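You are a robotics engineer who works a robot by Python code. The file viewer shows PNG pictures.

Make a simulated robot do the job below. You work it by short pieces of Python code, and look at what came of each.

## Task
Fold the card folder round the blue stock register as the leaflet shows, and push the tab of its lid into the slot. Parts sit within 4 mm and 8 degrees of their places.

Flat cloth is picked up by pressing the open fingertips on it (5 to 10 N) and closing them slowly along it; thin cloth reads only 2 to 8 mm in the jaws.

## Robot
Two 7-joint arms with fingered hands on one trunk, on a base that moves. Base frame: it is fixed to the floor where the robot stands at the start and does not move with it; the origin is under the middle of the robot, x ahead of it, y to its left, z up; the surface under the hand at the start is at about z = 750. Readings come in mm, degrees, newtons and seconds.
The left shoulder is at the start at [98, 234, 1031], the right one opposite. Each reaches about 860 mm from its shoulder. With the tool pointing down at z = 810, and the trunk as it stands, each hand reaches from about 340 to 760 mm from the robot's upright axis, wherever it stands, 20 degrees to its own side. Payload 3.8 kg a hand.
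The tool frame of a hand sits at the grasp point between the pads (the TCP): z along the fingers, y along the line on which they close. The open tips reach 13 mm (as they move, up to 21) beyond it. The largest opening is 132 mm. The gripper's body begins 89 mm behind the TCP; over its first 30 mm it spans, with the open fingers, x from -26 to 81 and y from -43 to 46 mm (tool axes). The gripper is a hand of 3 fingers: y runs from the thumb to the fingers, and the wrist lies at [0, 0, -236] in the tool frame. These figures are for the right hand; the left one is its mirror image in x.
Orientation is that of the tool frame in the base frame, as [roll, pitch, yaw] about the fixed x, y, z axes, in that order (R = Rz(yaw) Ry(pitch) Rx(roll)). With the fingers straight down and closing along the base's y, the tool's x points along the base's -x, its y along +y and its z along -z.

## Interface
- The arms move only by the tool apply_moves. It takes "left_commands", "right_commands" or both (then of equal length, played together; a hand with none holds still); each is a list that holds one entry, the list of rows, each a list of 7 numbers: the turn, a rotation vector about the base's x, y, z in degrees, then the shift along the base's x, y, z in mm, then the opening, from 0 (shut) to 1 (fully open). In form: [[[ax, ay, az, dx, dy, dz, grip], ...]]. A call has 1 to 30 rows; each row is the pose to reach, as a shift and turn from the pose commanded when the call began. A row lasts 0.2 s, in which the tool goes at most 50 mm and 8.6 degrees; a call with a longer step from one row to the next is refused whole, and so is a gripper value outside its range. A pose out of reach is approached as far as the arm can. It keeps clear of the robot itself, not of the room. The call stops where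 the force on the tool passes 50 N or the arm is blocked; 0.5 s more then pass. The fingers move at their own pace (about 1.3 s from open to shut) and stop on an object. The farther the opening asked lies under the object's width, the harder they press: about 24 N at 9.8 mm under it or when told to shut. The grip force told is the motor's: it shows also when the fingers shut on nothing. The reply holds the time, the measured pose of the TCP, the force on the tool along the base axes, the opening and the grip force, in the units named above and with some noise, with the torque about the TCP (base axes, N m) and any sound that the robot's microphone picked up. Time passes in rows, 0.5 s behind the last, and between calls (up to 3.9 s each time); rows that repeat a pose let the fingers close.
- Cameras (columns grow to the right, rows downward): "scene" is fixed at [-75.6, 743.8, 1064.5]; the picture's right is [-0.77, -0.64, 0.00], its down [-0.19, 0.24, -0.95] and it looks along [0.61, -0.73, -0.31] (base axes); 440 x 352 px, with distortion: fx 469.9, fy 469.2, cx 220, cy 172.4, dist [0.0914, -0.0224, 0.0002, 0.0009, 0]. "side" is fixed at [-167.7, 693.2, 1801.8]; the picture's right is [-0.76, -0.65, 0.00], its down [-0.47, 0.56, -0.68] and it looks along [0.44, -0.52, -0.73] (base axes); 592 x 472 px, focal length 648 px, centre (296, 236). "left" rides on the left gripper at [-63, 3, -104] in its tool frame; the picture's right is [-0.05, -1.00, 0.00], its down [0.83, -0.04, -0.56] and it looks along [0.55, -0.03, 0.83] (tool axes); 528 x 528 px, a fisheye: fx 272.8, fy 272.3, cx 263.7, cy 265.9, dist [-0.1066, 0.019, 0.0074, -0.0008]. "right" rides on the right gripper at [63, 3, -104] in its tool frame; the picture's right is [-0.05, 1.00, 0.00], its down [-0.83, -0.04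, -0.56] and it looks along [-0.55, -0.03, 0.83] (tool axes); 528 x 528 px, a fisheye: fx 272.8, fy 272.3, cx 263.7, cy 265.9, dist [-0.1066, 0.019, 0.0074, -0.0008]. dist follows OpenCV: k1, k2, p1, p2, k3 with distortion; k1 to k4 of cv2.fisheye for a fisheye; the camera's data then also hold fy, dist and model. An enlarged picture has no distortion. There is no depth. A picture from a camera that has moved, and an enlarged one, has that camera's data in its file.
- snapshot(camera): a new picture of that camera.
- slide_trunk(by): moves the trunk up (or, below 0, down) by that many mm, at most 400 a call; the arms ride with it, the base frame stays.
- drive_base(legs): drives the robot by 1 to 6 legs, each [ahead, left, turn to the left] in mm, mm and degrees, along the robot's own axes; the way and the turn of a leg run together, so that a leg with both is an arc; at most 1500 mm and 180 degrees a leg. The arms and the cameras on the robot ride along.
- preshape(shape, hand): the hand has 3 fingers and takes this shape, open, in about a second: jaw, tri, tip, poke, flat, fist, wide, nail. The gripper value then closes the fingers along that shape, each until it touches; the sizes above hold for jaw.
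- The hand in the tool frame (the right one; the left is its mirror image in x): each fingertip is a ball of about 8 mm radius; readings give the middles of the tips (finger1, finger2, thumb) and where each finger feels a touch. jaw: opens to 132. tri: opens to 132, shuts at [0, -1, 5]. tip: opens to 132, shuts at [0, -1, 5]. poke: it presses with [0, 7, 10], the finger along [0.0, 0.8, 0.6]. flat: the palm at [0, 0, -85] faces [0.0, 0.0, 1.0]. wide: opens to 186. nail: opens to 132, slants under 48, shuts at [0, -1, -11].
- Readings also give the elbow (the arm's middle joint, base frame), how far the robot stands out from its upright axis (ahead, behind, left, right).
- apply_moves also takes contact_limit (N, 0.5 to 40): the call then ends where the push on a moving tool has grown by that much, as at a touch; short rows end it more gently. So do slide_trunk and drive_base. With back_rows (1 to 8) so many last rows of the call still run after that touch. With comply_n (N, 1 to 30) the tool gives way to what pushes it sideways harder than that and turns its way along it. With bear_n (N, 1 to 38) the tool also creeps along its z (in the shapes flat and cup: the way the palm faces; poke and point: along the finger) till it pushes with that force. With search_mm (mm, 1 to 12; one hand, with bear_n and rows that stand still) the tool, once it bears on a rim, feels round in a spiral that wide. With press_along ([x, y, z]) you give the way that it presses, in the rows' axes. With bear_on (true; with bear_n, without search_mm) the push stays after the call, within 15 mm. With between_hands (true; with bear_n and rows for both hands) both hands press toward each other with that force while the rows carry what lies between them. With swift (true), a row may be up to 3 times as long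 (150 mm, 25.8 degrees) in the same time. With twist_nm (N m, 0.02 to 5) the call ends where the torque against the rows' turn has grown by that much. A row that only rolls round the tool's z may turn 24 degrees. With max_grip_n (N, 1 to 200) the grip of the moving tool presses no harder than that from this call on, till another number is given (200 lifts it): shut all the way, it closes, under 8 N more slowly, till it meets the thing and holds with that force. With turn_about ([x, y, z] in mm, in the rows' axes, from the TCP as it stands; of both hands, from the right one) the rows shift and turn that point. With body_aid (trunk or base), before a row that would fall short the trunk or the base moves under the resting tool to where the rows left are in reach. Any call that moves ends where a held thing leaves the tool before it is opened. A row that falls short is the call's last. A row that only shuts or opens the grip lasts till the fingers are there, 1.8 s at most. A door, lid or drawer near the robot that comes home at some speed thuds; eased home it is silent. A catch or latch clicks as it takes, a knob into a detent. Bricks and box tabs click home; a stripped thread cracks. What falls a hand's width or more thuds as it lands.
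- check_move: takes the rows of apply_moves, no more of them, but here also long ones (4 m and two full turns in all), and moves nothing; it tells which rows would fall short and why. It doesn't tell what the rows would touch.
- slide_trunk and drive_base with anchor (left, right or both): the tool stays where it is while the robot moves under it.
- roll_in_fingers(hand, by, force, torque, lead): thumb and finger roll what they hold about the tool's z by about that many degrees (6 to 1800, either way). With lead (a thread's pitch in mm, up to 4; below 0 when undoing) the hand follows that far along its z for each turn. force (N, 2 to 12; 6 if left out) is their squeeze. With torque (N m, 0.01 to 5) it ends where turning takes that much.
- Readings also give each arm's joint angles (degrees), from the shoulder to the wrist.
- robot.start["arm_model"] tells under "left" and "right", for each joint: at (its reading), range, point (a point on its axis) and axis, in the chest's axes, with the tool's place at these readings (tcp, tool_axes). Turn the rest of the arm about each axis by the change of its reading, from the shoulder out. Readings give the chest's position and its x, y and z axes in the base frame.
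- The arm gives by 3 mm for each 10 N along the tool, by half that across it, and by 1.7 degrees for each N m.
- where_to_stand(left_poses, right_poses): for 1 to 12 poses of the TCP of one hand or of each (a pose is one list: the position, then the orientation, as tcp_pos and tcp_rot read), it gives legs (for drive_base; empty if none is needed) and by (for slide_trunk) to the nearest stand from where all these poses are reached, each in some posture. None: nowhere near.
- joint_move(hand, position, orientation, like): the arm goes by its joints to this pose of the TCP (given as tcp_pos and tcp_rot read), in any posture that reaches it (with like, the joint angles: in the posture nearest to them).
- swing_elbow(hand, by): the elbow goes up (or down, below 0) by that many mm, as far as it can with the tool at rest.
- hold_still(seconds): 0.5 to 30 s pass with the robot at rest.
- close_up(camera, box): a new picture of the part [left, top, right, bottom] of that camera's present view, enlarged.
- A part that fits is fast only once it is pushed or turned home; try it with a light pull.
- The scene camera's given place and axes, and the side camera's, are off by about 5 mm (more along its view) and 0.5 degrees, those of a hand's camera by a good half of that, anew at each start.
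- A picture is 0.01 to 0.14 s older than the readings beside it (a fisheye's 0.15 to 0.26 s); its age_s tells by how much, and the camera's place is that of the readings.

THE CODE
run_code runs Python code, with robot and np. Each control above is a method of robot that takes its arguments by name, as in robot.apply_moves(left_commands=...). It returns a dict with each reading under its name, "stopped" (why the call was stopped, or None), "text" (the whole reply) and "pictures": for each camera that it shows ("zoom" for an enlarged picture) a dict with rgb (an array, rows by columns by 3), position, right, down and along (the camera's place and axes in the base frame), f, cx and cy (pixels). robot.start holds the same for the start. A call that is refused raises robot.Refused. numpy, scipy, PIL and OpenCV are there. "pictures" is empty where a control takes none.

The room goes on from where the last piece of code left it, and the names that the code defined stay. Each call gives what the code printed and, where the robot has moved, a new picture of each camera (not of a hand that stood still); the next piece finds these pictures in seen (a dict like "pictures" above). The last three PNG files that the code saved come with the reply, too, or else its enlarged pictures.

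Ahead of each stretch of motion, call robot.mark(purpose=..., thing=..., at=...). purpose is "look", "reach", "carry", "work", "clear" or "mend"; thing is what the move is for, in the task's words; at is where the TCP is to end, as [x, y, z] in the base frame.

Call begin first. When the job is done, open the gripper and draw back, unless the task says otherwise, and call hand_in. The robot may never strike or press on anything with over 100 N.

Request:
begin()

```text
The code runs in /workdir/runs/start0.
clock: 0.0
left_tcp_pos: [429.6, 92.3, 985.2]
left_tcp_rot: [179.9, 0.0, 179.9]
left_contact_force: [0.2, 1.2, 0.8]
left_ft_torque: [-0.03, -0.01, -0.04]
left_opening: 131.8
left_grip_force: 0.0
left_shape: jaw
left_fingertips: [[-12.2, 73.5, 5.0], [11.3, 74.1, 5.3], [0.7, -74.5, 3.5]]
left_joint angles: [120.5, 54.0, -47.3, 109.1, -71.7, 115.2, -1.9]
left_elbow: [395.6, 355.2, 1089.3]
right_tcp_pos: [341.5, -277.0, 1014.4]
right_tcp_rot: [-180.0, 0.1, 179.9]
right_contact_force: [-0.6, -0.2, -0.3]
right_ft_torque: [-0.01, 0.01, 0.01]
right_opening: 131.9
right_grip_force: 0.0
right_shape: jaw
right_fingertips: [[11.4, 74.0, 5.2], [-11.8, 74.3, 4.7], [-0.2, -75.5, 3.4]]
right_joint angles: [107.1, 94.0, -29.2, 126.4, 127.3, -115.2, -18.6]
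right_elbow: [235.6, -516.9, 1107.4]
trunk travel left (down, up): [-325.0, 157.0]
robot x, y, heading: [-0.4, 4.1, 0.3]
stands out: [517.0, 283.0, 426.0, 587.0]
chest position: [51.9, -0.9, 1024.6]
chest axes: [[0.8578, 0.0, -0.514], [0.0, 1.0, 0.0], [0.514, 0.0, 0.8578]]
at 0 s; pictures: scene, right, left, side
```

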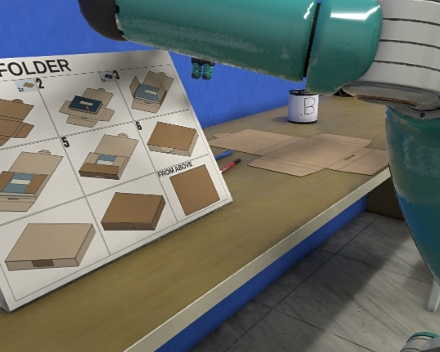

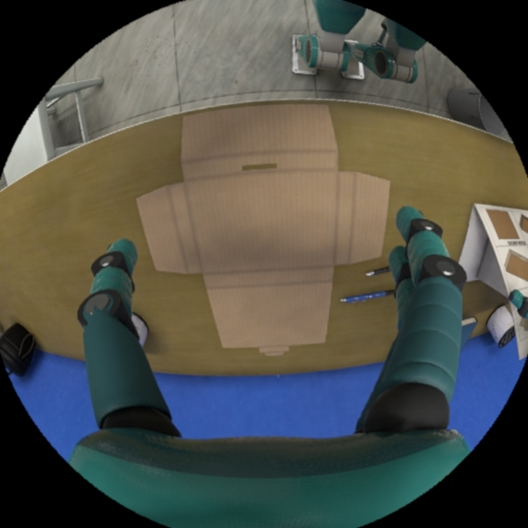

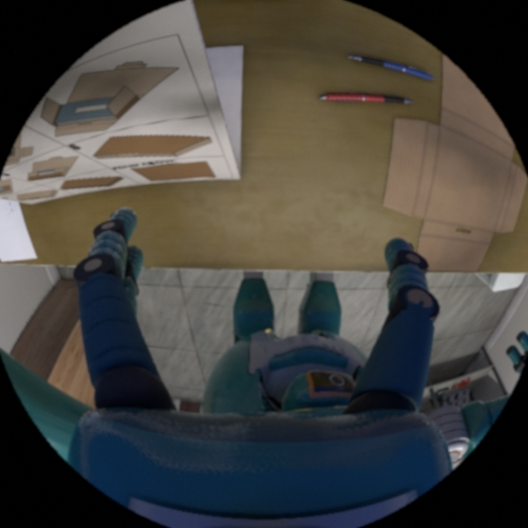

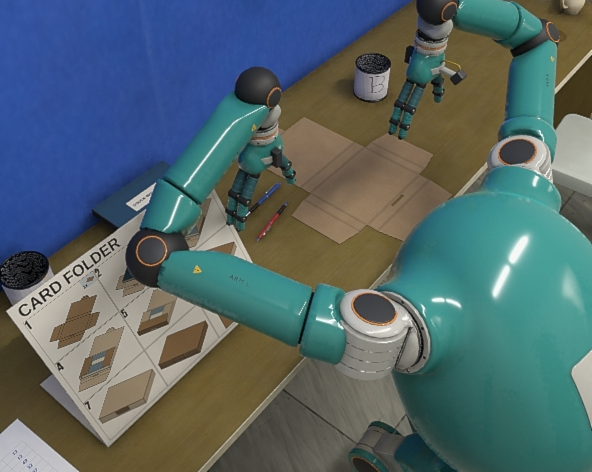

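```python
import numpy as np, cv2
from PIL import Image
print(robot.start.keys())
for k,v in robot.start['pictures'].items():
    print(k, {a:(b if a!='rgb' else b.shape) for a,b in v.items()})
print(robot.start['arm_model'])
r=robot.close_up(camera='scene', box=[0,40,240,320])
Image.fromarray(r['pictures']['zoom']['rgb']).save('a.png')
r=robot.close_up(camera='side', box=[0,200,260,460])
Image.fromarray(r['pictures']['zoom']['rgb']).save('b.png')
r=robot.close_up(camera='side', box=[60,130,260,290])
Image.fromarray(r['pictures']['zoom']['rgb']).save('c.png')
print(r['text'])
```

```text
dict_keys(['stopped', 'text', 'clock', 'left_tcp_pos', 'left_tcp_rot', 'left_contact_force', 'left_ft_torque', 'left_opening', 'left_grip_force', 'left_shape', 'left_fingertips', 'left_joint angles', 'left_elbow', 'right_tcp_pos', 'right_tcp_rot', 'right_contact_force', 'right_ft_torque', 'right_opening', 'right_grip_force', 'right_shape', 'right_fingertips', 'right_joint angles', 'right_elbow', 'trunk travel left (down, up)', 'robot x, y, heading', 'stands out', 'chest position', 'chest axes', 'pictures', 'arm_model'])
scene {'position': array([ -75.6,  743.8, 1064.5]), 'right': array([-0.7718, -0.6359,  0.    ]), 'down': array([-0.1946,  0.2362, -0.952 ]), 'along': array([ 0.6054, -0.7347, -0.3061]), 'f': 469.9, 'cx': 220.0, 'cy': 172.4, 'fy': 469.2, 'dist': array([ 0.0914, -0.0224,  0.0002,  0.0009,  0.    ]), 'model': 'radial', 'age_s': 0.084, 'rgb': (352, 440, 3)}
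right {'position': array([ 278.1, -273.1, 1117.9]), 'right': array([ 0.0522,  0.9987, -0.001 ]), 'down': array([ 0.8295, -0.0428,  0.5569]), 'along': array([ 0.556 , -0.0299, -0.8306]), 'f': 272.8, 'cx': 263.7, 'cy': 265.9, 'fy': 272.3, 'dist': array([-0.1066,  0.019 ,  0.0074, -0.0008]), 'model': 'fisheye', 'age_s': 0.218, 'rgb': (528, 528, 3)}
left {'position': array([ 492.6,   93.9, 1092.3]), 'right': array([ 0.0504, -0.9987,  0.0014]), 'down': array([-0.8307, -0.0411,  0.5551]), 'along': array([-0.5544, -0.0291, -0.8318]), 'f': 272.8, 'cx': 263.7, 'cy': 265.9, 'fy': 272.3, 'dist': array([-0.1066,  0.019 ,  0.0074, -0.0008]), 'model': 'fisheye', 'age_s': 0.17, 'rgb': (528, 528, 3)}
side {'position': array([-167.7,  693.2, 1801.8]), 'right': array([-0.7605, -0.6494,  0.    ]), 'down': array([-0.475 ,  0.5563, -0.6818]), 'along': array([ 0.4428, -0.5185, -0.7315]), 'f': 648.4, 'cx': 296.0, 'cy': 236.0, 'age_s': 0.097, 'rgb': (472, 592, 3)}
{'left': {'at': [120.51, 53.95, -47.28, 109.07, -71.66, 115.16, -1.89], 'range': [[-66.0, 170.0], [-23.0, 147.0], [-147.0, 147.0], [2.0, 144.0], [-164.0, 164.0], [-115.0, 115.0], [-172.0, 172.0]], 'point': [[20.0, 173.9, 0.0], [37.6, 233.8, 29.4], [104.3, 277.5, 84.1], [261.1, 355.7, 229.4], [262.4, 274.4, 287.1], [223.3, 91.4, 364.1], [251.6, 91.4, 316.9]], 'axis': [[0.0, -0.9553, -0.2955], [-0.5077, -0.2546, 0.823], [-0.6902, -0.4516, -0.5655], [0.7228, -0.393, -0.5684], [0.193, 0.9046, -0.3801], [0.8573, 0.033, 0.5138], [-0.5141, 0.0001, 0.8577]], 'slides': [False, False, False, False, False, False, False], 'tcp': [344.8, 91.4, 161.3], 'tool_axes': [[-0.8577, -0.0001, -0.5141], [0.0, 1.0, -0.0001], [0.5141, -0.0001, -0.8577]]}, 'right': {'at': [107.07, 93.95, -29.16, 126.44, 127.28, -115.17, -18.63], 'range': [[-66.0, 170.0], [-23.0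, 147.0], [-147.0, 147.0], [2.0, 144.0], [-164.0, 164.0], [-115.0, 115.0], [-172.0, 172.0]], 'point': [[20.0, -173.9, 0.0], [39.5, -235.1, 25.2], [60.7, -323.1, 59.2], [115.9, -516.9, 165.2], [127.3, -449.9, 238.2], [133.1, -276.3, 342.0], [161.4, -276.3, 294.9]], 'axis': [[0.0, -0.9553, 0.2955], [0.2935, -0.2825, -0.9133], [0.2189, -0.9101, 0.3519], [-0.9556, -0.1271, 0.2657], [0.0286, 0.8579, 0.513], [0.8121, -0.3192, 0.4885], [0.5154, -0.0004, -0.857]], 'slides': [False, False, False, False, False, False, False], 'tcp': [254.9, -276.4, 139.5], 'tool_axes': [[-0.857, -0.0004, -0.5154], [-0.0001, 1.0, -0.0005], [0.5154, -0.0004, -0.857]]}}
2.95 times; it has an f, cx and cy of its own
at 0 s; pictures: a.png, b.png, c.png
```

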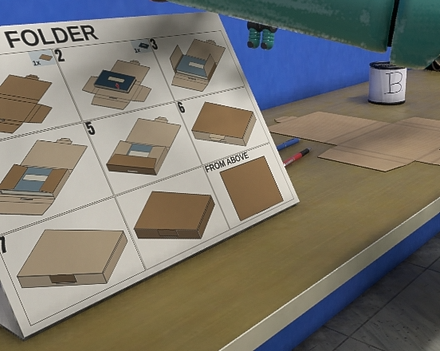

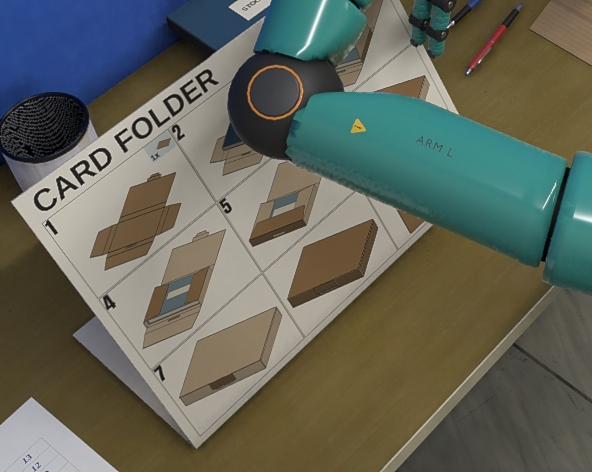

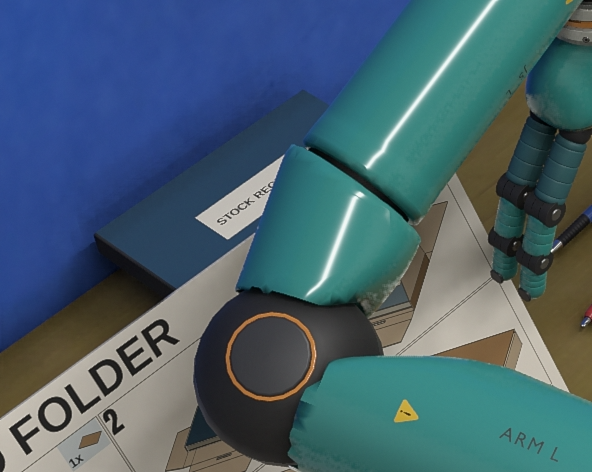

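```python
def zoom(cam, box, name=None, scale=1):
    r=robot.close_up(camera=cam, box=box)
    p=r['pictures']['zoom']
    if name:
        im=Image.fromarray(p['rgb'])
        if scale!=1: im=im.resize((int(im.width*scale),int(im.height*scale)),Image.LANCZOS)
        im.save(name)
    return p
zoom('scene',[30,60,130,140],'a.png',2)
zoom('scene',[110,55,210,135],'b.png',2)
zoom('scene',[0,130,110,218],'c.png',2)
```

```text
at 0 s; pictures: a.png, b.png, c.png
```

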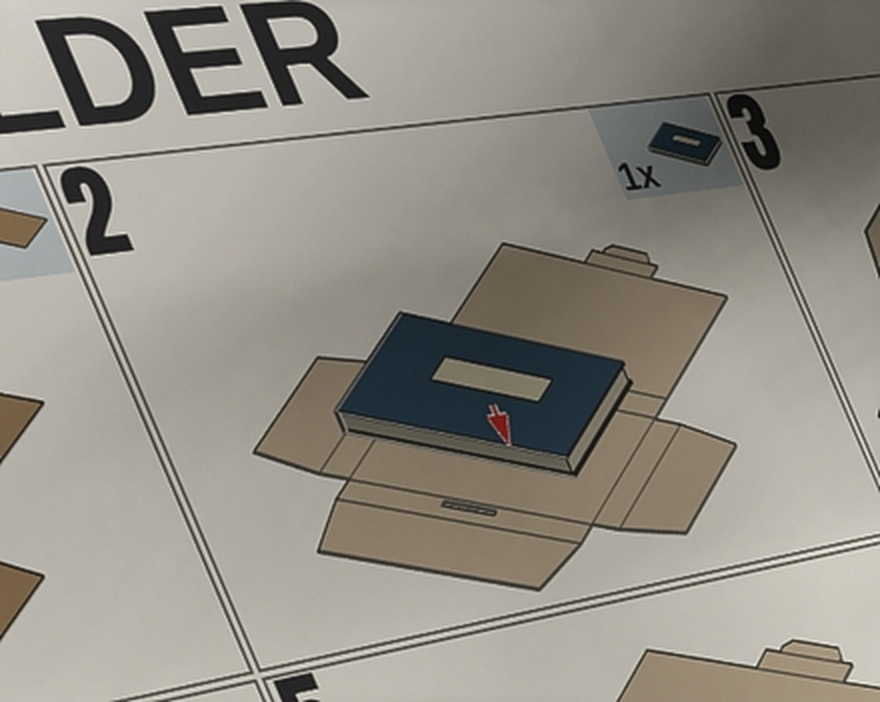

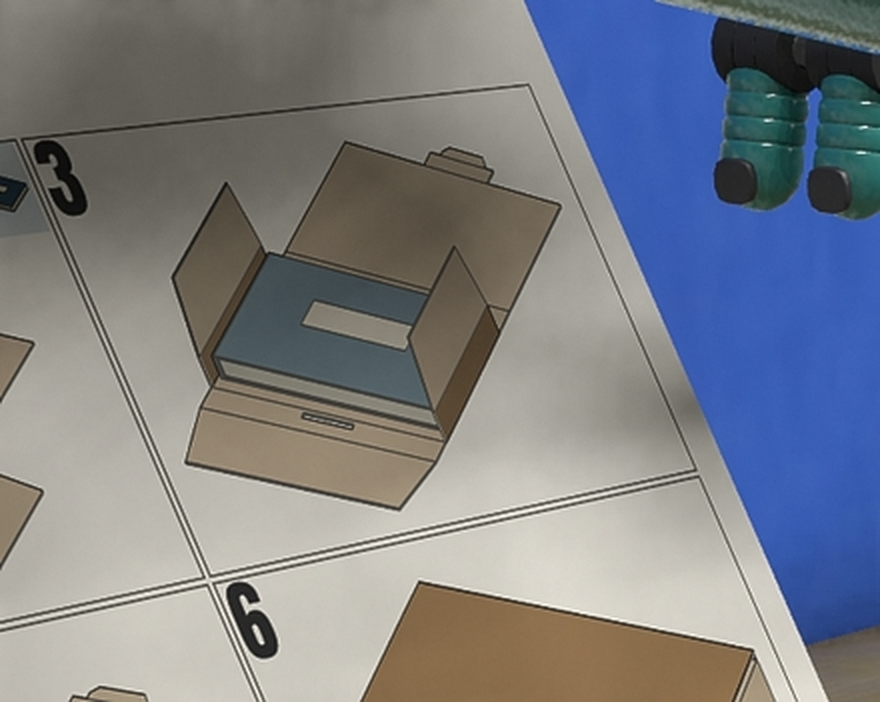

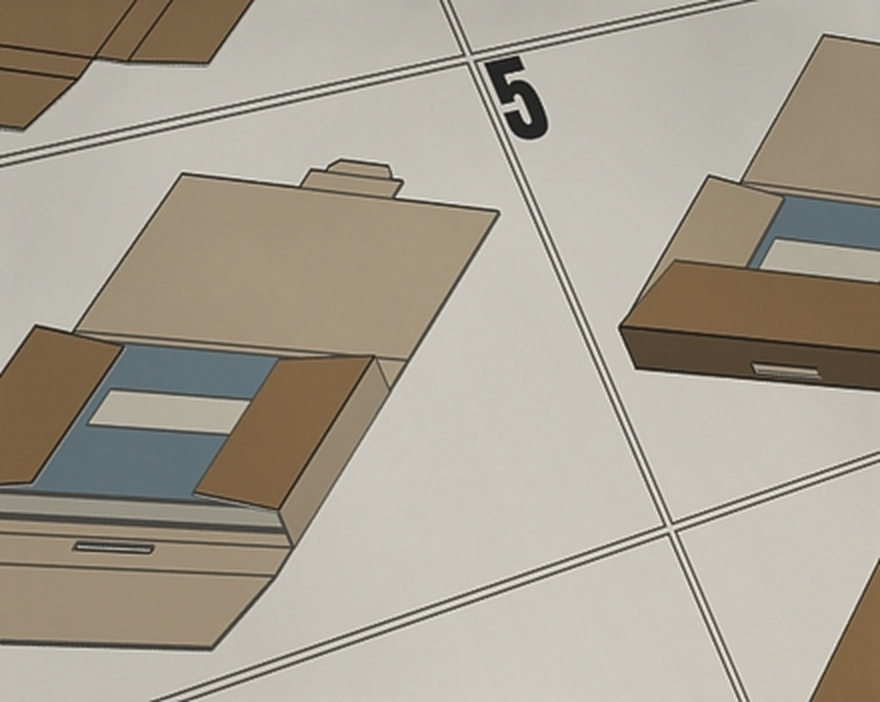

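```python
zoom('scene',[60,115,160,195],'a.png',2)
zoom('scene',[130,105,230,185],'b.png',2)
zoom('scene',[0,180,180,290],'c.png',2)
```

```text
at 0 s; pictures: a.png, b.png, c.png
```

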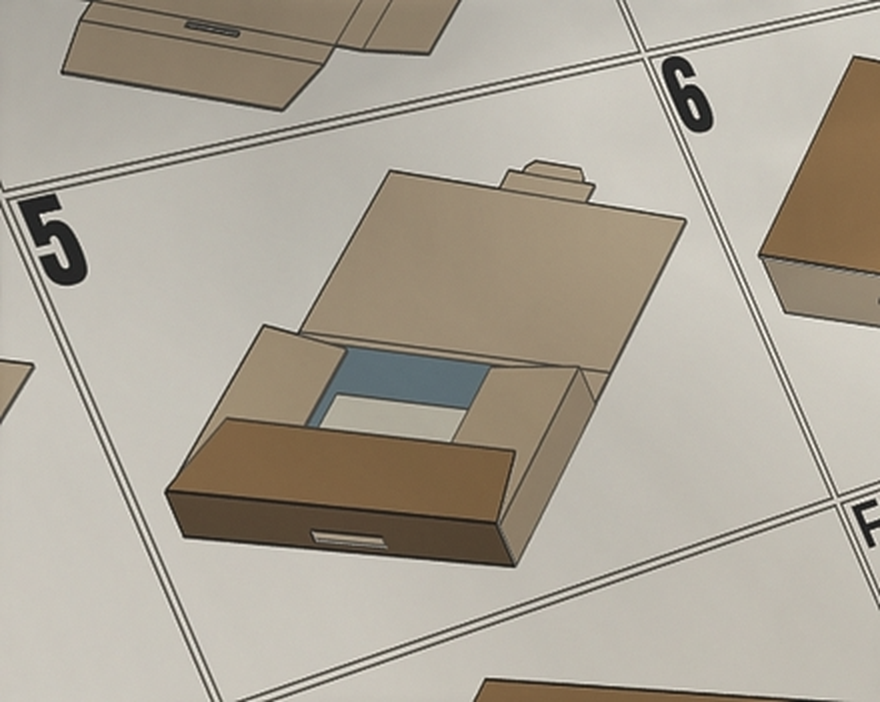

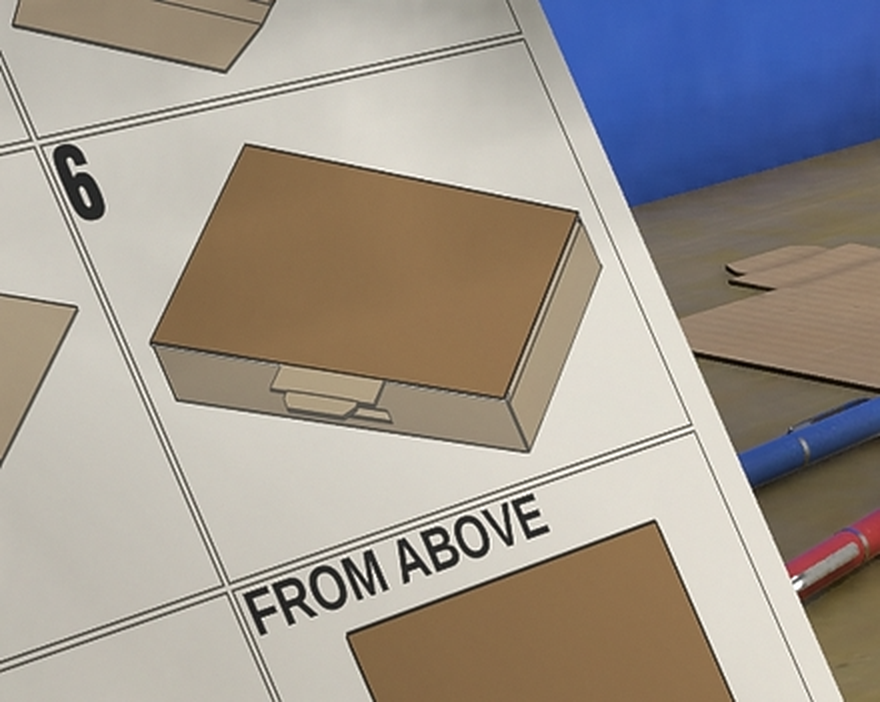

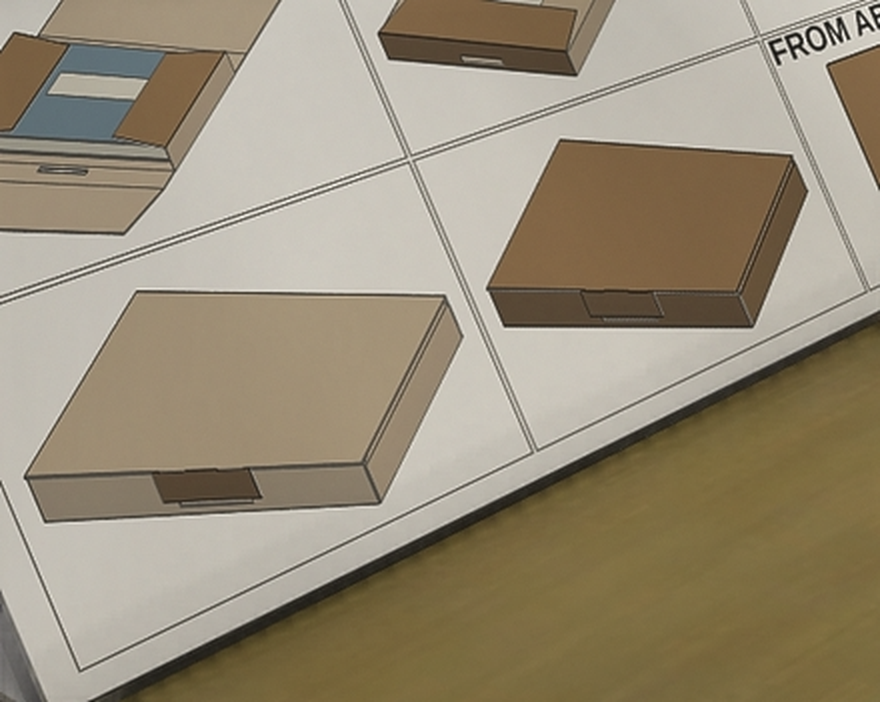

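```python
p1=zoom('right',[120,80,410,370],'a.png',2)
print({a:(b if a!='rgb' else b.shape) for a,b in p1.items()})
p2=zoom('right',[380,170,528,390],'b.png',2)
print({a:(b if a!='rgb' else b.shape) for a,b in p2.items()})
p3=zoom('side',[260,100,470,270],'c.png',2)
print({a:(b if a!='rgb' else b.shape) for a,b in p3.items()})
```

```text
{'position': array([ 278.1, -273.1, 1117.9]), 'right': array([ 0.0522,  0.9987, -0.001 ]), 'down': array([ 0.8295, -0.0428,  0.5569]), 'along': array([ 0.556 , -0.0299, -0.8306]), 'f': 317.5, 'cx': 260.4, 'cy': 358.0, 'age_s': 0.218, 'rgb': (528, 528, 3)}
{'position': array([ 278.1, -273.1, 1117.9]), 'right': array([ 0.0522,  0.9987, -0.001 ]), 'down': array([ 0.8295, -0.0428,  0.5569]), 'along': array([ 0.556 , -0.0299, -0.8306]), 'f': 123.1, 'cx': 263.8, 'cy': 263.8, 'age_s': 0.218, 'rgb': (528, 528, 3)}
{'position': array([-167.7,  693.2, 1801.8]), 'right': array([-0.7605, -0.6494,  0.    ]), 'down': array([-0.475 ,  0.5563, -0.6818]), 'along': array([ 0.4428, -0.5185, -0.7315]), 'f': 1800.3, 'cx': 104.4, 'cy': 377.6, 'age_s': 0.097, 'rgb': (472, 592, 3)}
at 0 s; pictures: a.png, b.png, c.png
```

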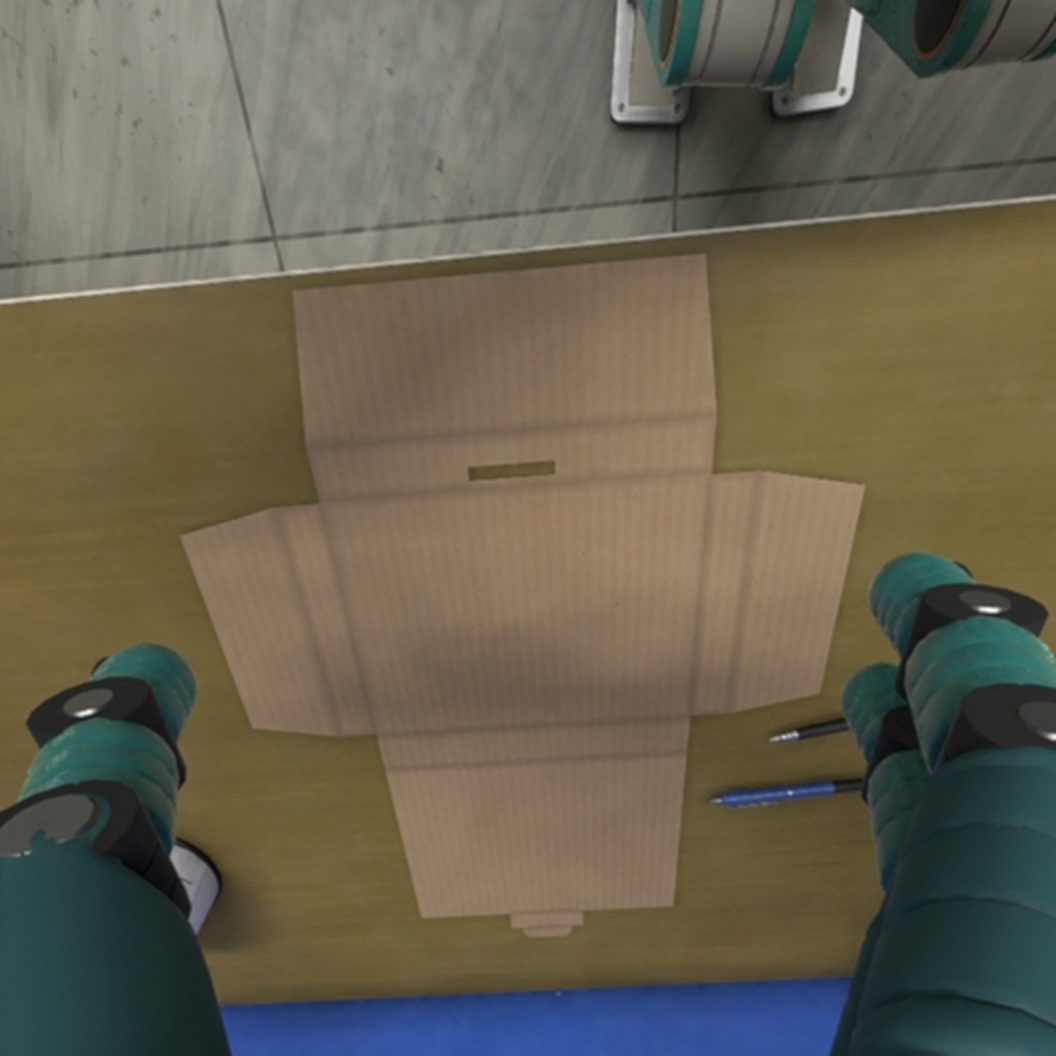

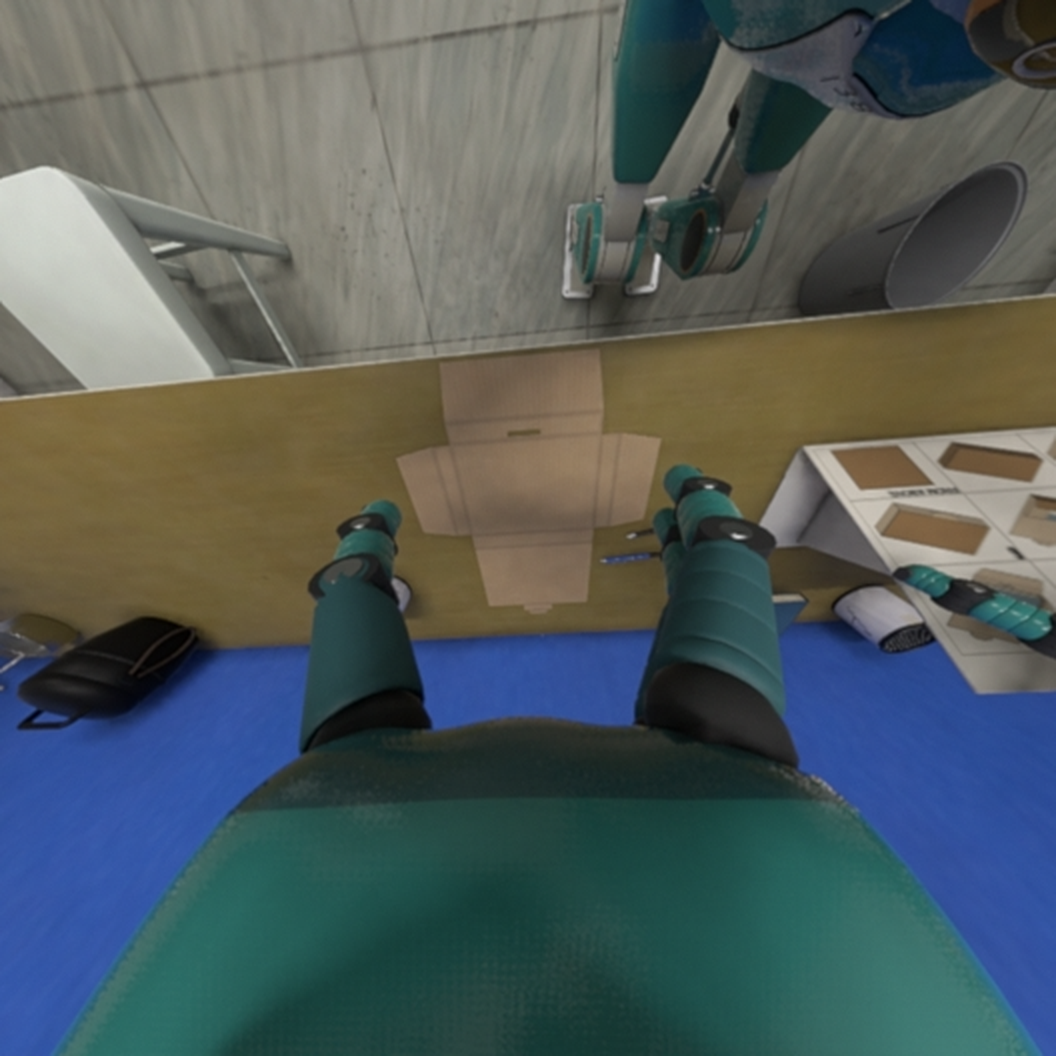

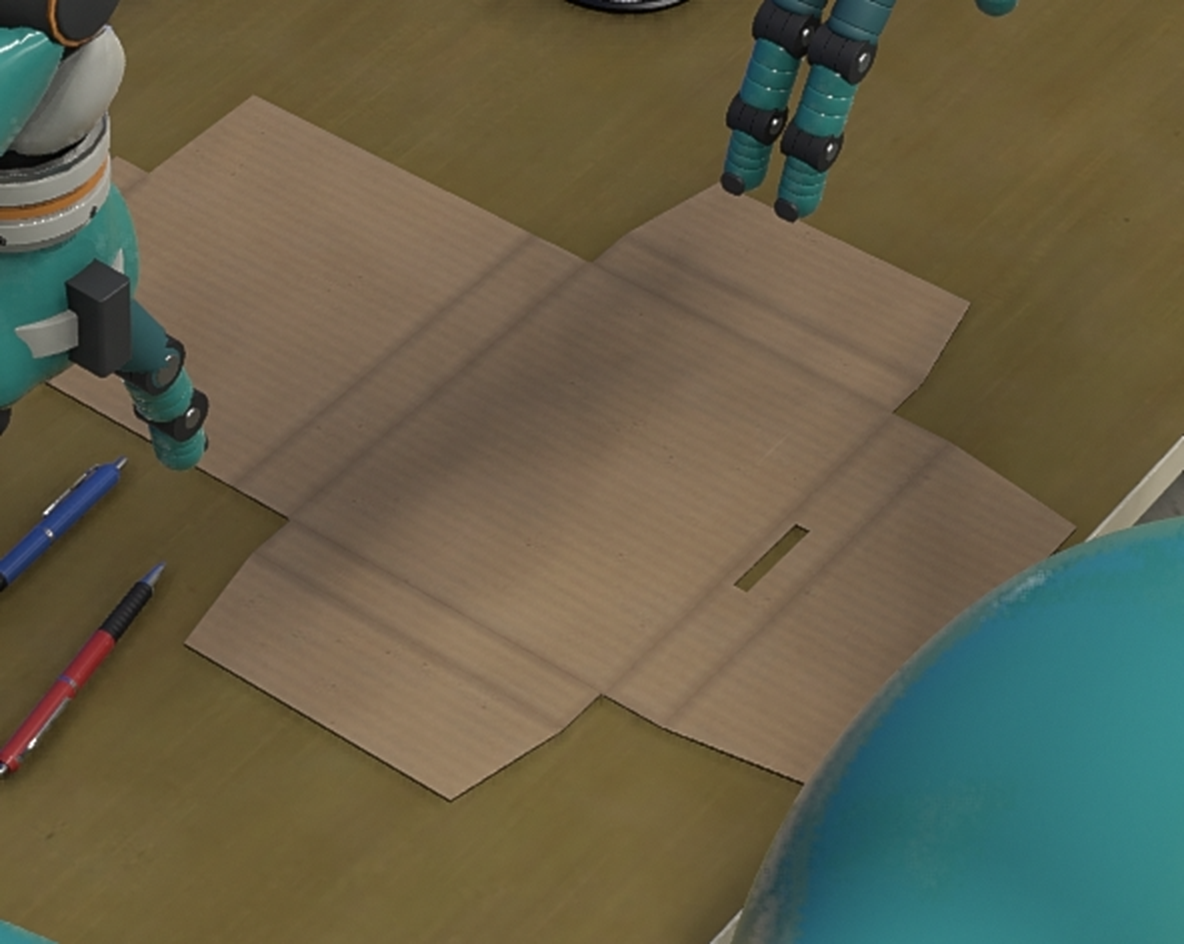

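```python
def ray(p,u,v):
    if p.get('model')=='fisheye':
        K=np.array([[p['f'],0,p['cx']],[0,p['fy'],p['cy']],[0,0,1.]])
        x=(u-p['cx'])/p['f']; y=(v-p['cy'])/p['fy']; td=np.hypot(x,y); t=td; k=p['dist']
        for i in range(20):
            t-= (t*(1+k[0]*t**2+k[1]*t**4+k[2]*t**6+k[3]*t**8)-td)/(1+3*k[0]*t**2+5*k[1]*t**4+7*k[2]*t**6+9*k[3]*t**8)
        d=np.array([np.sin(t)*x/max(td,1e-9),np.sin(t)*y/max(td,1e-9),np.cos(t)])
    elif p.get('model')=='radial':
        K=np.array([[p['f'],0,p['cx']],[0,p['fy'],p['cy']],[0,0,1.]])
        q=cv2.undistortPoints(np.array([[[u,v]]],float),K,np.array(p['dist']))[0,0]
        d=np.array([q[0],q[1],1.])
    else:
        d=np.array([(u-p['cx'])/p['f'],(v-p['cy'])/p['f'],1.])
    D=d[0]*np.array(p['right'])+d[1]*np.array(p['down'])+d[2]*np.array(p['along'])
    return np.array(p['position'],float), D/np.linalg.norm(D)
def onz(p,u,v,z):
    o,d=ray(p,u,v); return o+d*(z-o[2])/d[2]
def tri(*obs):
    A=np.zeros((3,3)); b=np.zeros(3); rs=[ray(*o) for o in obs]
    for o,d in rs:
        M=np.eye(3)-np.outer(d,d); A+=M; b+=M@o
    X=np.linalg.solve(A,b)
    return X,[round(float(np.linalg.norm(np.cross(X-o,d))),1) for o,d in rs]
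def proj(p,X):
    v=np.array(X,float)-np.array(p['position'])
    c=np.array([v@p['right'],v@p['down'],v@p['along']])
    if p.get('model')=='fisheye':
        r=np.hypot(c[0],c[1]); t=np.arctan2(r,c[2]); k=p['dist']
        td=t*(1+k[0]*t**2+k[1]*t**4+k[2]*t**6+k[3]*t**8)
        return np.array([p['cx']+p['f']*td*c[0]/r,p['cy']+p['fy']*td*c[1]/r])
    x,y=c[0]/c[2],c[1]/c[2]
    if p.get('model')=='radial':
        k=p['dist']; r2=x*x+y*y; s=1+k[0]*r2+k[1]*r2*r2
        return np.array([p['cx']+p['f']*x*s,p['cy']+p['fy']*y*s])
    return np.array([p['cx']+p['f']*x,p['cy']+p['f']*y])
np.set_printoptions(precision=1,suppress=True)
pts={'base_fl':((713,474),(603,695)),'base_fr':((318,503),(893,412)),'base_bl':((689,716),(288,518)),'base_br':((378,736),(594,262)),
'L_f':((864,485),(451,800)),'L_b':((819,693),(185,644)),'R_f':((181,536),(969,303)),'F_r':((293,291),(1075,526)),'lid_r':((421,917),(253,95)),
'slot_l':((555,474),(735,585)),'slot_r':((469,481),(797,525)),'Lc_f':((762,471),(562,732)),'Rc_f':((272,508),(922,384))}
for k,(a,b) in pts.items():
    X,e=tri((p1,a[0]/2,a[1]/2),(p3,b[0]/2,b[1]/2)); print(k,X,e, onz(p1,a[0]/2,a[1]/2,751), onz(p3,b[0]/2,b[1]/2,751))
p4=zoom('scene',[200,110,400,200],'a.png',3)
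p5=zoom('left',[340,30,528,290],'b.png',2)
print({a:(b if a!='rgb' else b.shape) for a,b in p4.items()})
print({a:(b if a!='rgb' else b.shape) for a,b in p5.items()})
```

```text
base_fl [ 365.3 -174.   759.1] [0.8, 0.8] [ 368.  -171.6  751. ] [ 368.5 -180.7  751. ]
base_fr [ 368.6 -390.1  762.6] [0.7, 0.7] [ 372.3 -393.8  751. ] [ 373.9 -402.4  751. ]
base_bl [ 525.9 -171.5  758.6] [1.1, 1.1] [ 529.7 -169.5  751. ] [ 532.3 -178.3  751. ]
base_br [ 523.7 -383.3  767.6] [0.2, 0.2] [ 535.6 -388.6  751. ] [ 534.6 -400.5  751. ]
L_f [376.5 -90.1 757.9] [0.0, 0.0] [378.4 -86.6 751. ] [380.1 -95.3 751. ]
L_b [511.  -87.  758.5] [0.4, 0.4] [515.4 -83.2 751. ] [516.4 -92.8 751. ]
R_f [ 381.6 -470.3  765.7] [0.9, 0.9] [ 386.9 -478.2  751. ] [ 388.5 -487.1  751. ]
F_r [ 271.9 -380.4  760.9] [1.0, 1.0] [ 272.6 -382.8  751. ] [ 275.3 -391.3  751. ]
lid_r [ 723.6 -383.6  760.7] [1.9, 1.9] [ 732.6 -385.5  751. ] [ 734.2 -395.7  751. ]
slot_l [ 360.5 -259.5  760.3] [0.8, 0.8] [ 363.5 -259.   751. ] [ 364.4 -268.1  751. ]
slot_r [ 361.6 -306.3  760.1] [0.9, 0.9] [ 364.7 -306.9  751. ] [ 365.3 -315.2  751. ]
Lc_f [ 365.6 -147.4  758.4] [0.5, 0.5] [ 367.8 -144.7  751. ] [ 368.8 -153.4  751. ]
Rc_f [ 370.9 -417.6  759.1] [0.7, 0.7] [ 373.7 -420.6  751. ] [ 374.4 -426.4  751. ]
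{'position': array([ -75.6,  743.8, 1064.5]), 'right': array([-0.8, -0.6,  0. ]), 'down': array([-0.2,  0.2, -1. ]), 'along': array([ 0.6, -0.7, -0.3]), 'f': 1046.4, 'cx': 44.5, 'cy': 214.0, 'age_s': 0.084, 'rgb': (351, 440, 3)}
{'position': array([ 492.6,   93.9, 1092.3]), 'right': array([ 0.1, -1. ,  0. ]), 'down': array([-0.8, -0. ,  0.6]), 'along': array([-0.6, -0. , -0.8]), 'f': 228.7, 'cx': 37.4, 'cy': 490.2, 'age_s': 0.17, 'rgb': (528, 528, 3)}
at 0 s; pictures: a.png, b.png
```

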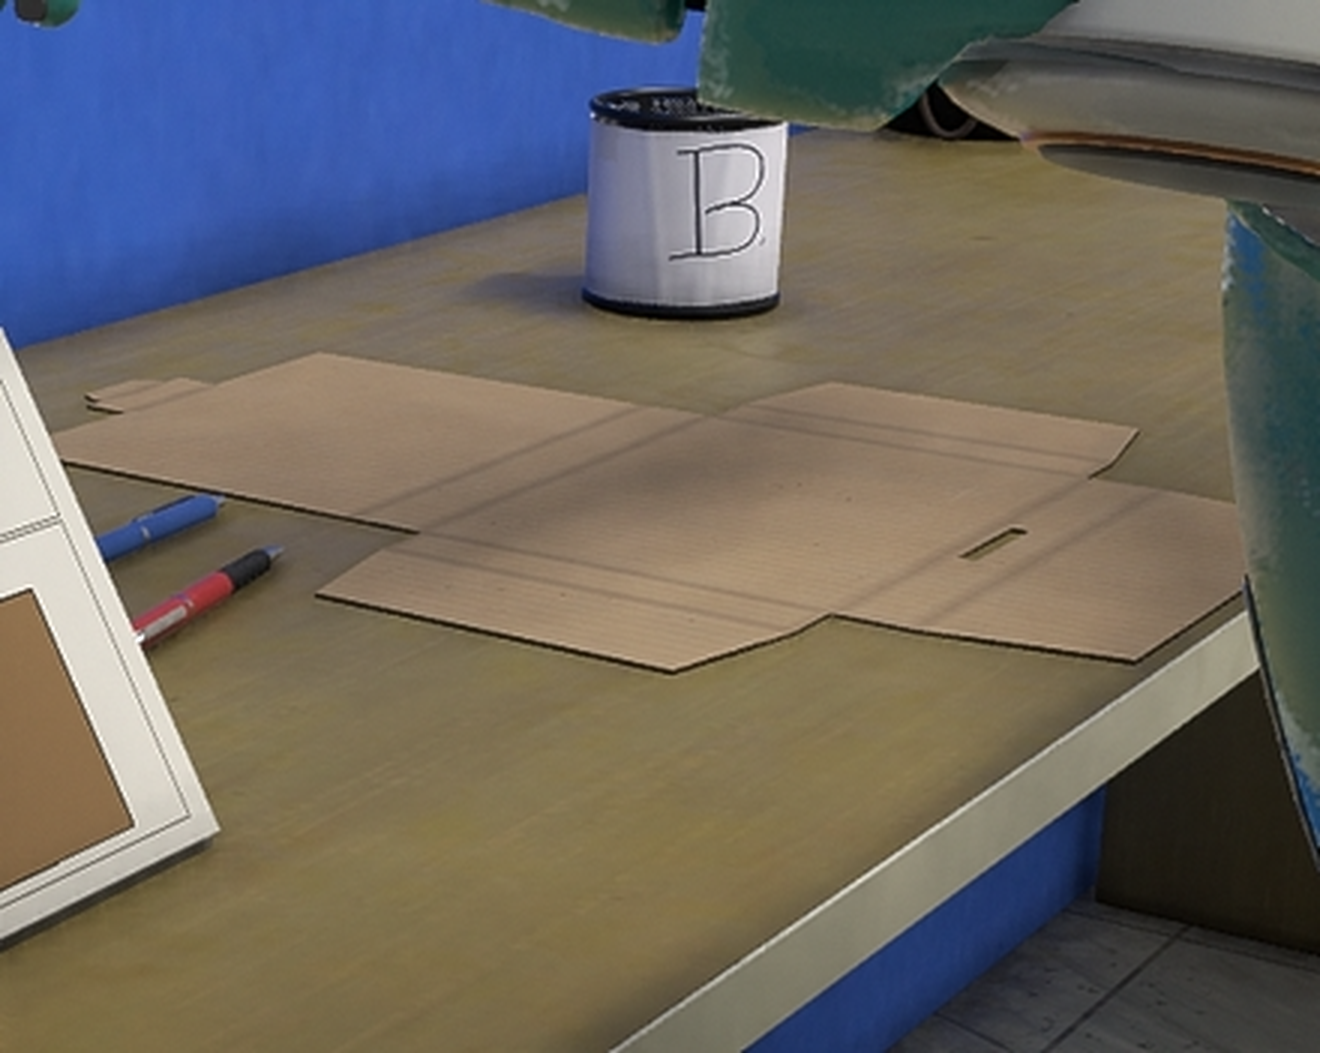

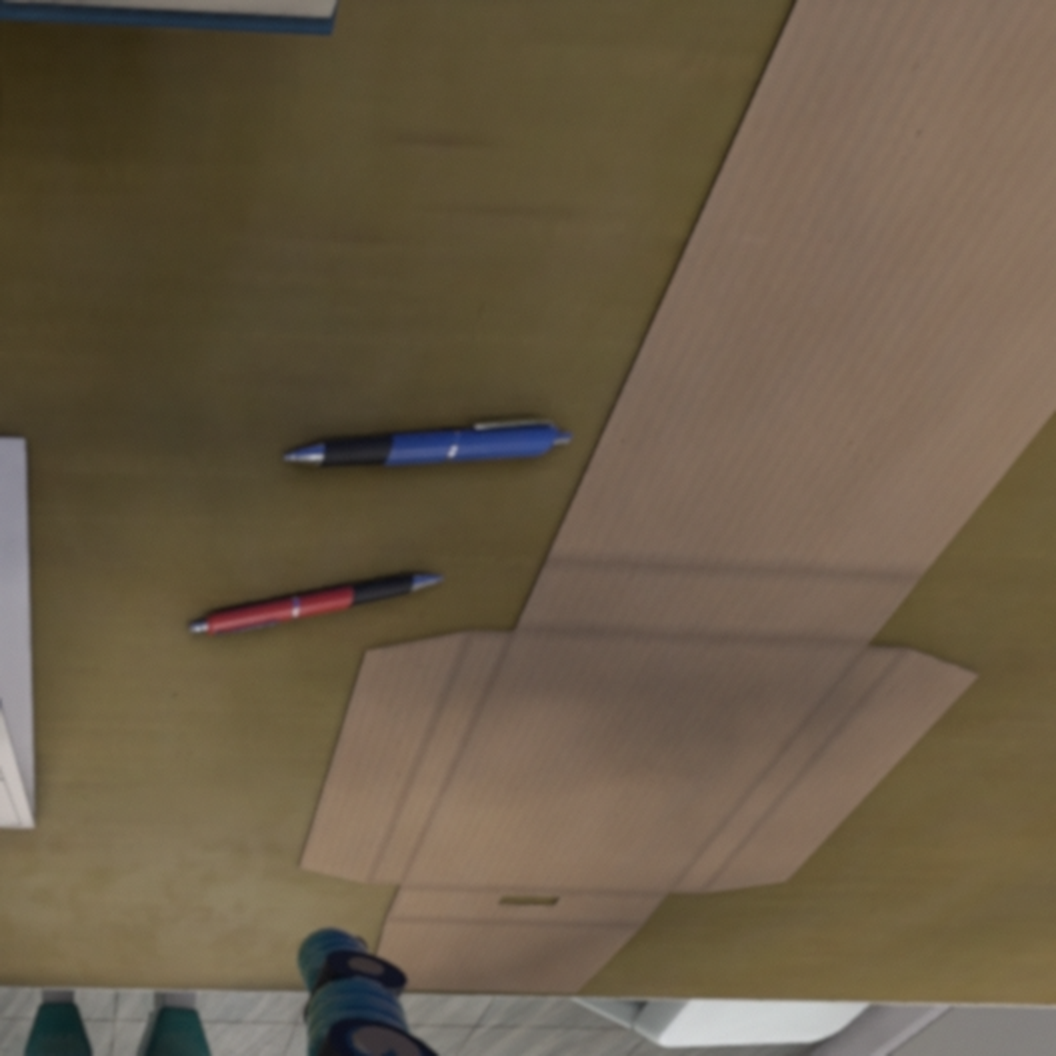

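```python
p6=zoom('left',[60,0,468,200],'a.png',2)
print({a:(b if a!='rgb' else b.shape) for a,b in p6.items()})
p7=zoom('right',[240,325,310,375],'b.png',2)
print({a:(b if a!='rgb' else b.shape) for a,b in p7.items()})
p8=zoom('scene',[205,125,265,155],'c.png',2)
print({a:(b if a!='rgb' else b.shape) for a,b in p8.items()})
```

```text
{'position': array([ 492.6,   93.9, 1092.3]), 'right': array([ 0.1, -1. ,  0. ]), 'down': array([-0.8, -0. ,  0.6]), 'along': array([-0.6, -0. , -0.8]), 'f': 123.1, 'cx': 263.8, 'cy': 263.8, 'age_s': 0.17, 'rgb': (528, 528, 3)}
{'position': array([ 278.1, -273.1, 1117.9]), 'right': array([ 0.1,  1. , -0. ]), 'down': array([ 0.8, -0. ,  0.6]), 'along': array([ 0.6, -0. , -0.8]), 'f': 1885.5, 'cx': 177.4, 'cy': -358.4, 'age_s': 0.218, 'rgb': (528, 528, 3)}
{'position': array([ -75.6,  743.8, 1064.5]), 'right': array([-0.8, -0.6,  0. ]), 'down': array([-0.2,  0.2, -1. ]), 'along': array([ 0.6, -0.7, -0.3]), 'f': 3449.2, 'cx': 109.9, 'cy': 413.2, 'age_s': 0.084, 'rgb': (351, 440, 3)}
at 0 s; pictures: a.png, b.png, c.png
```

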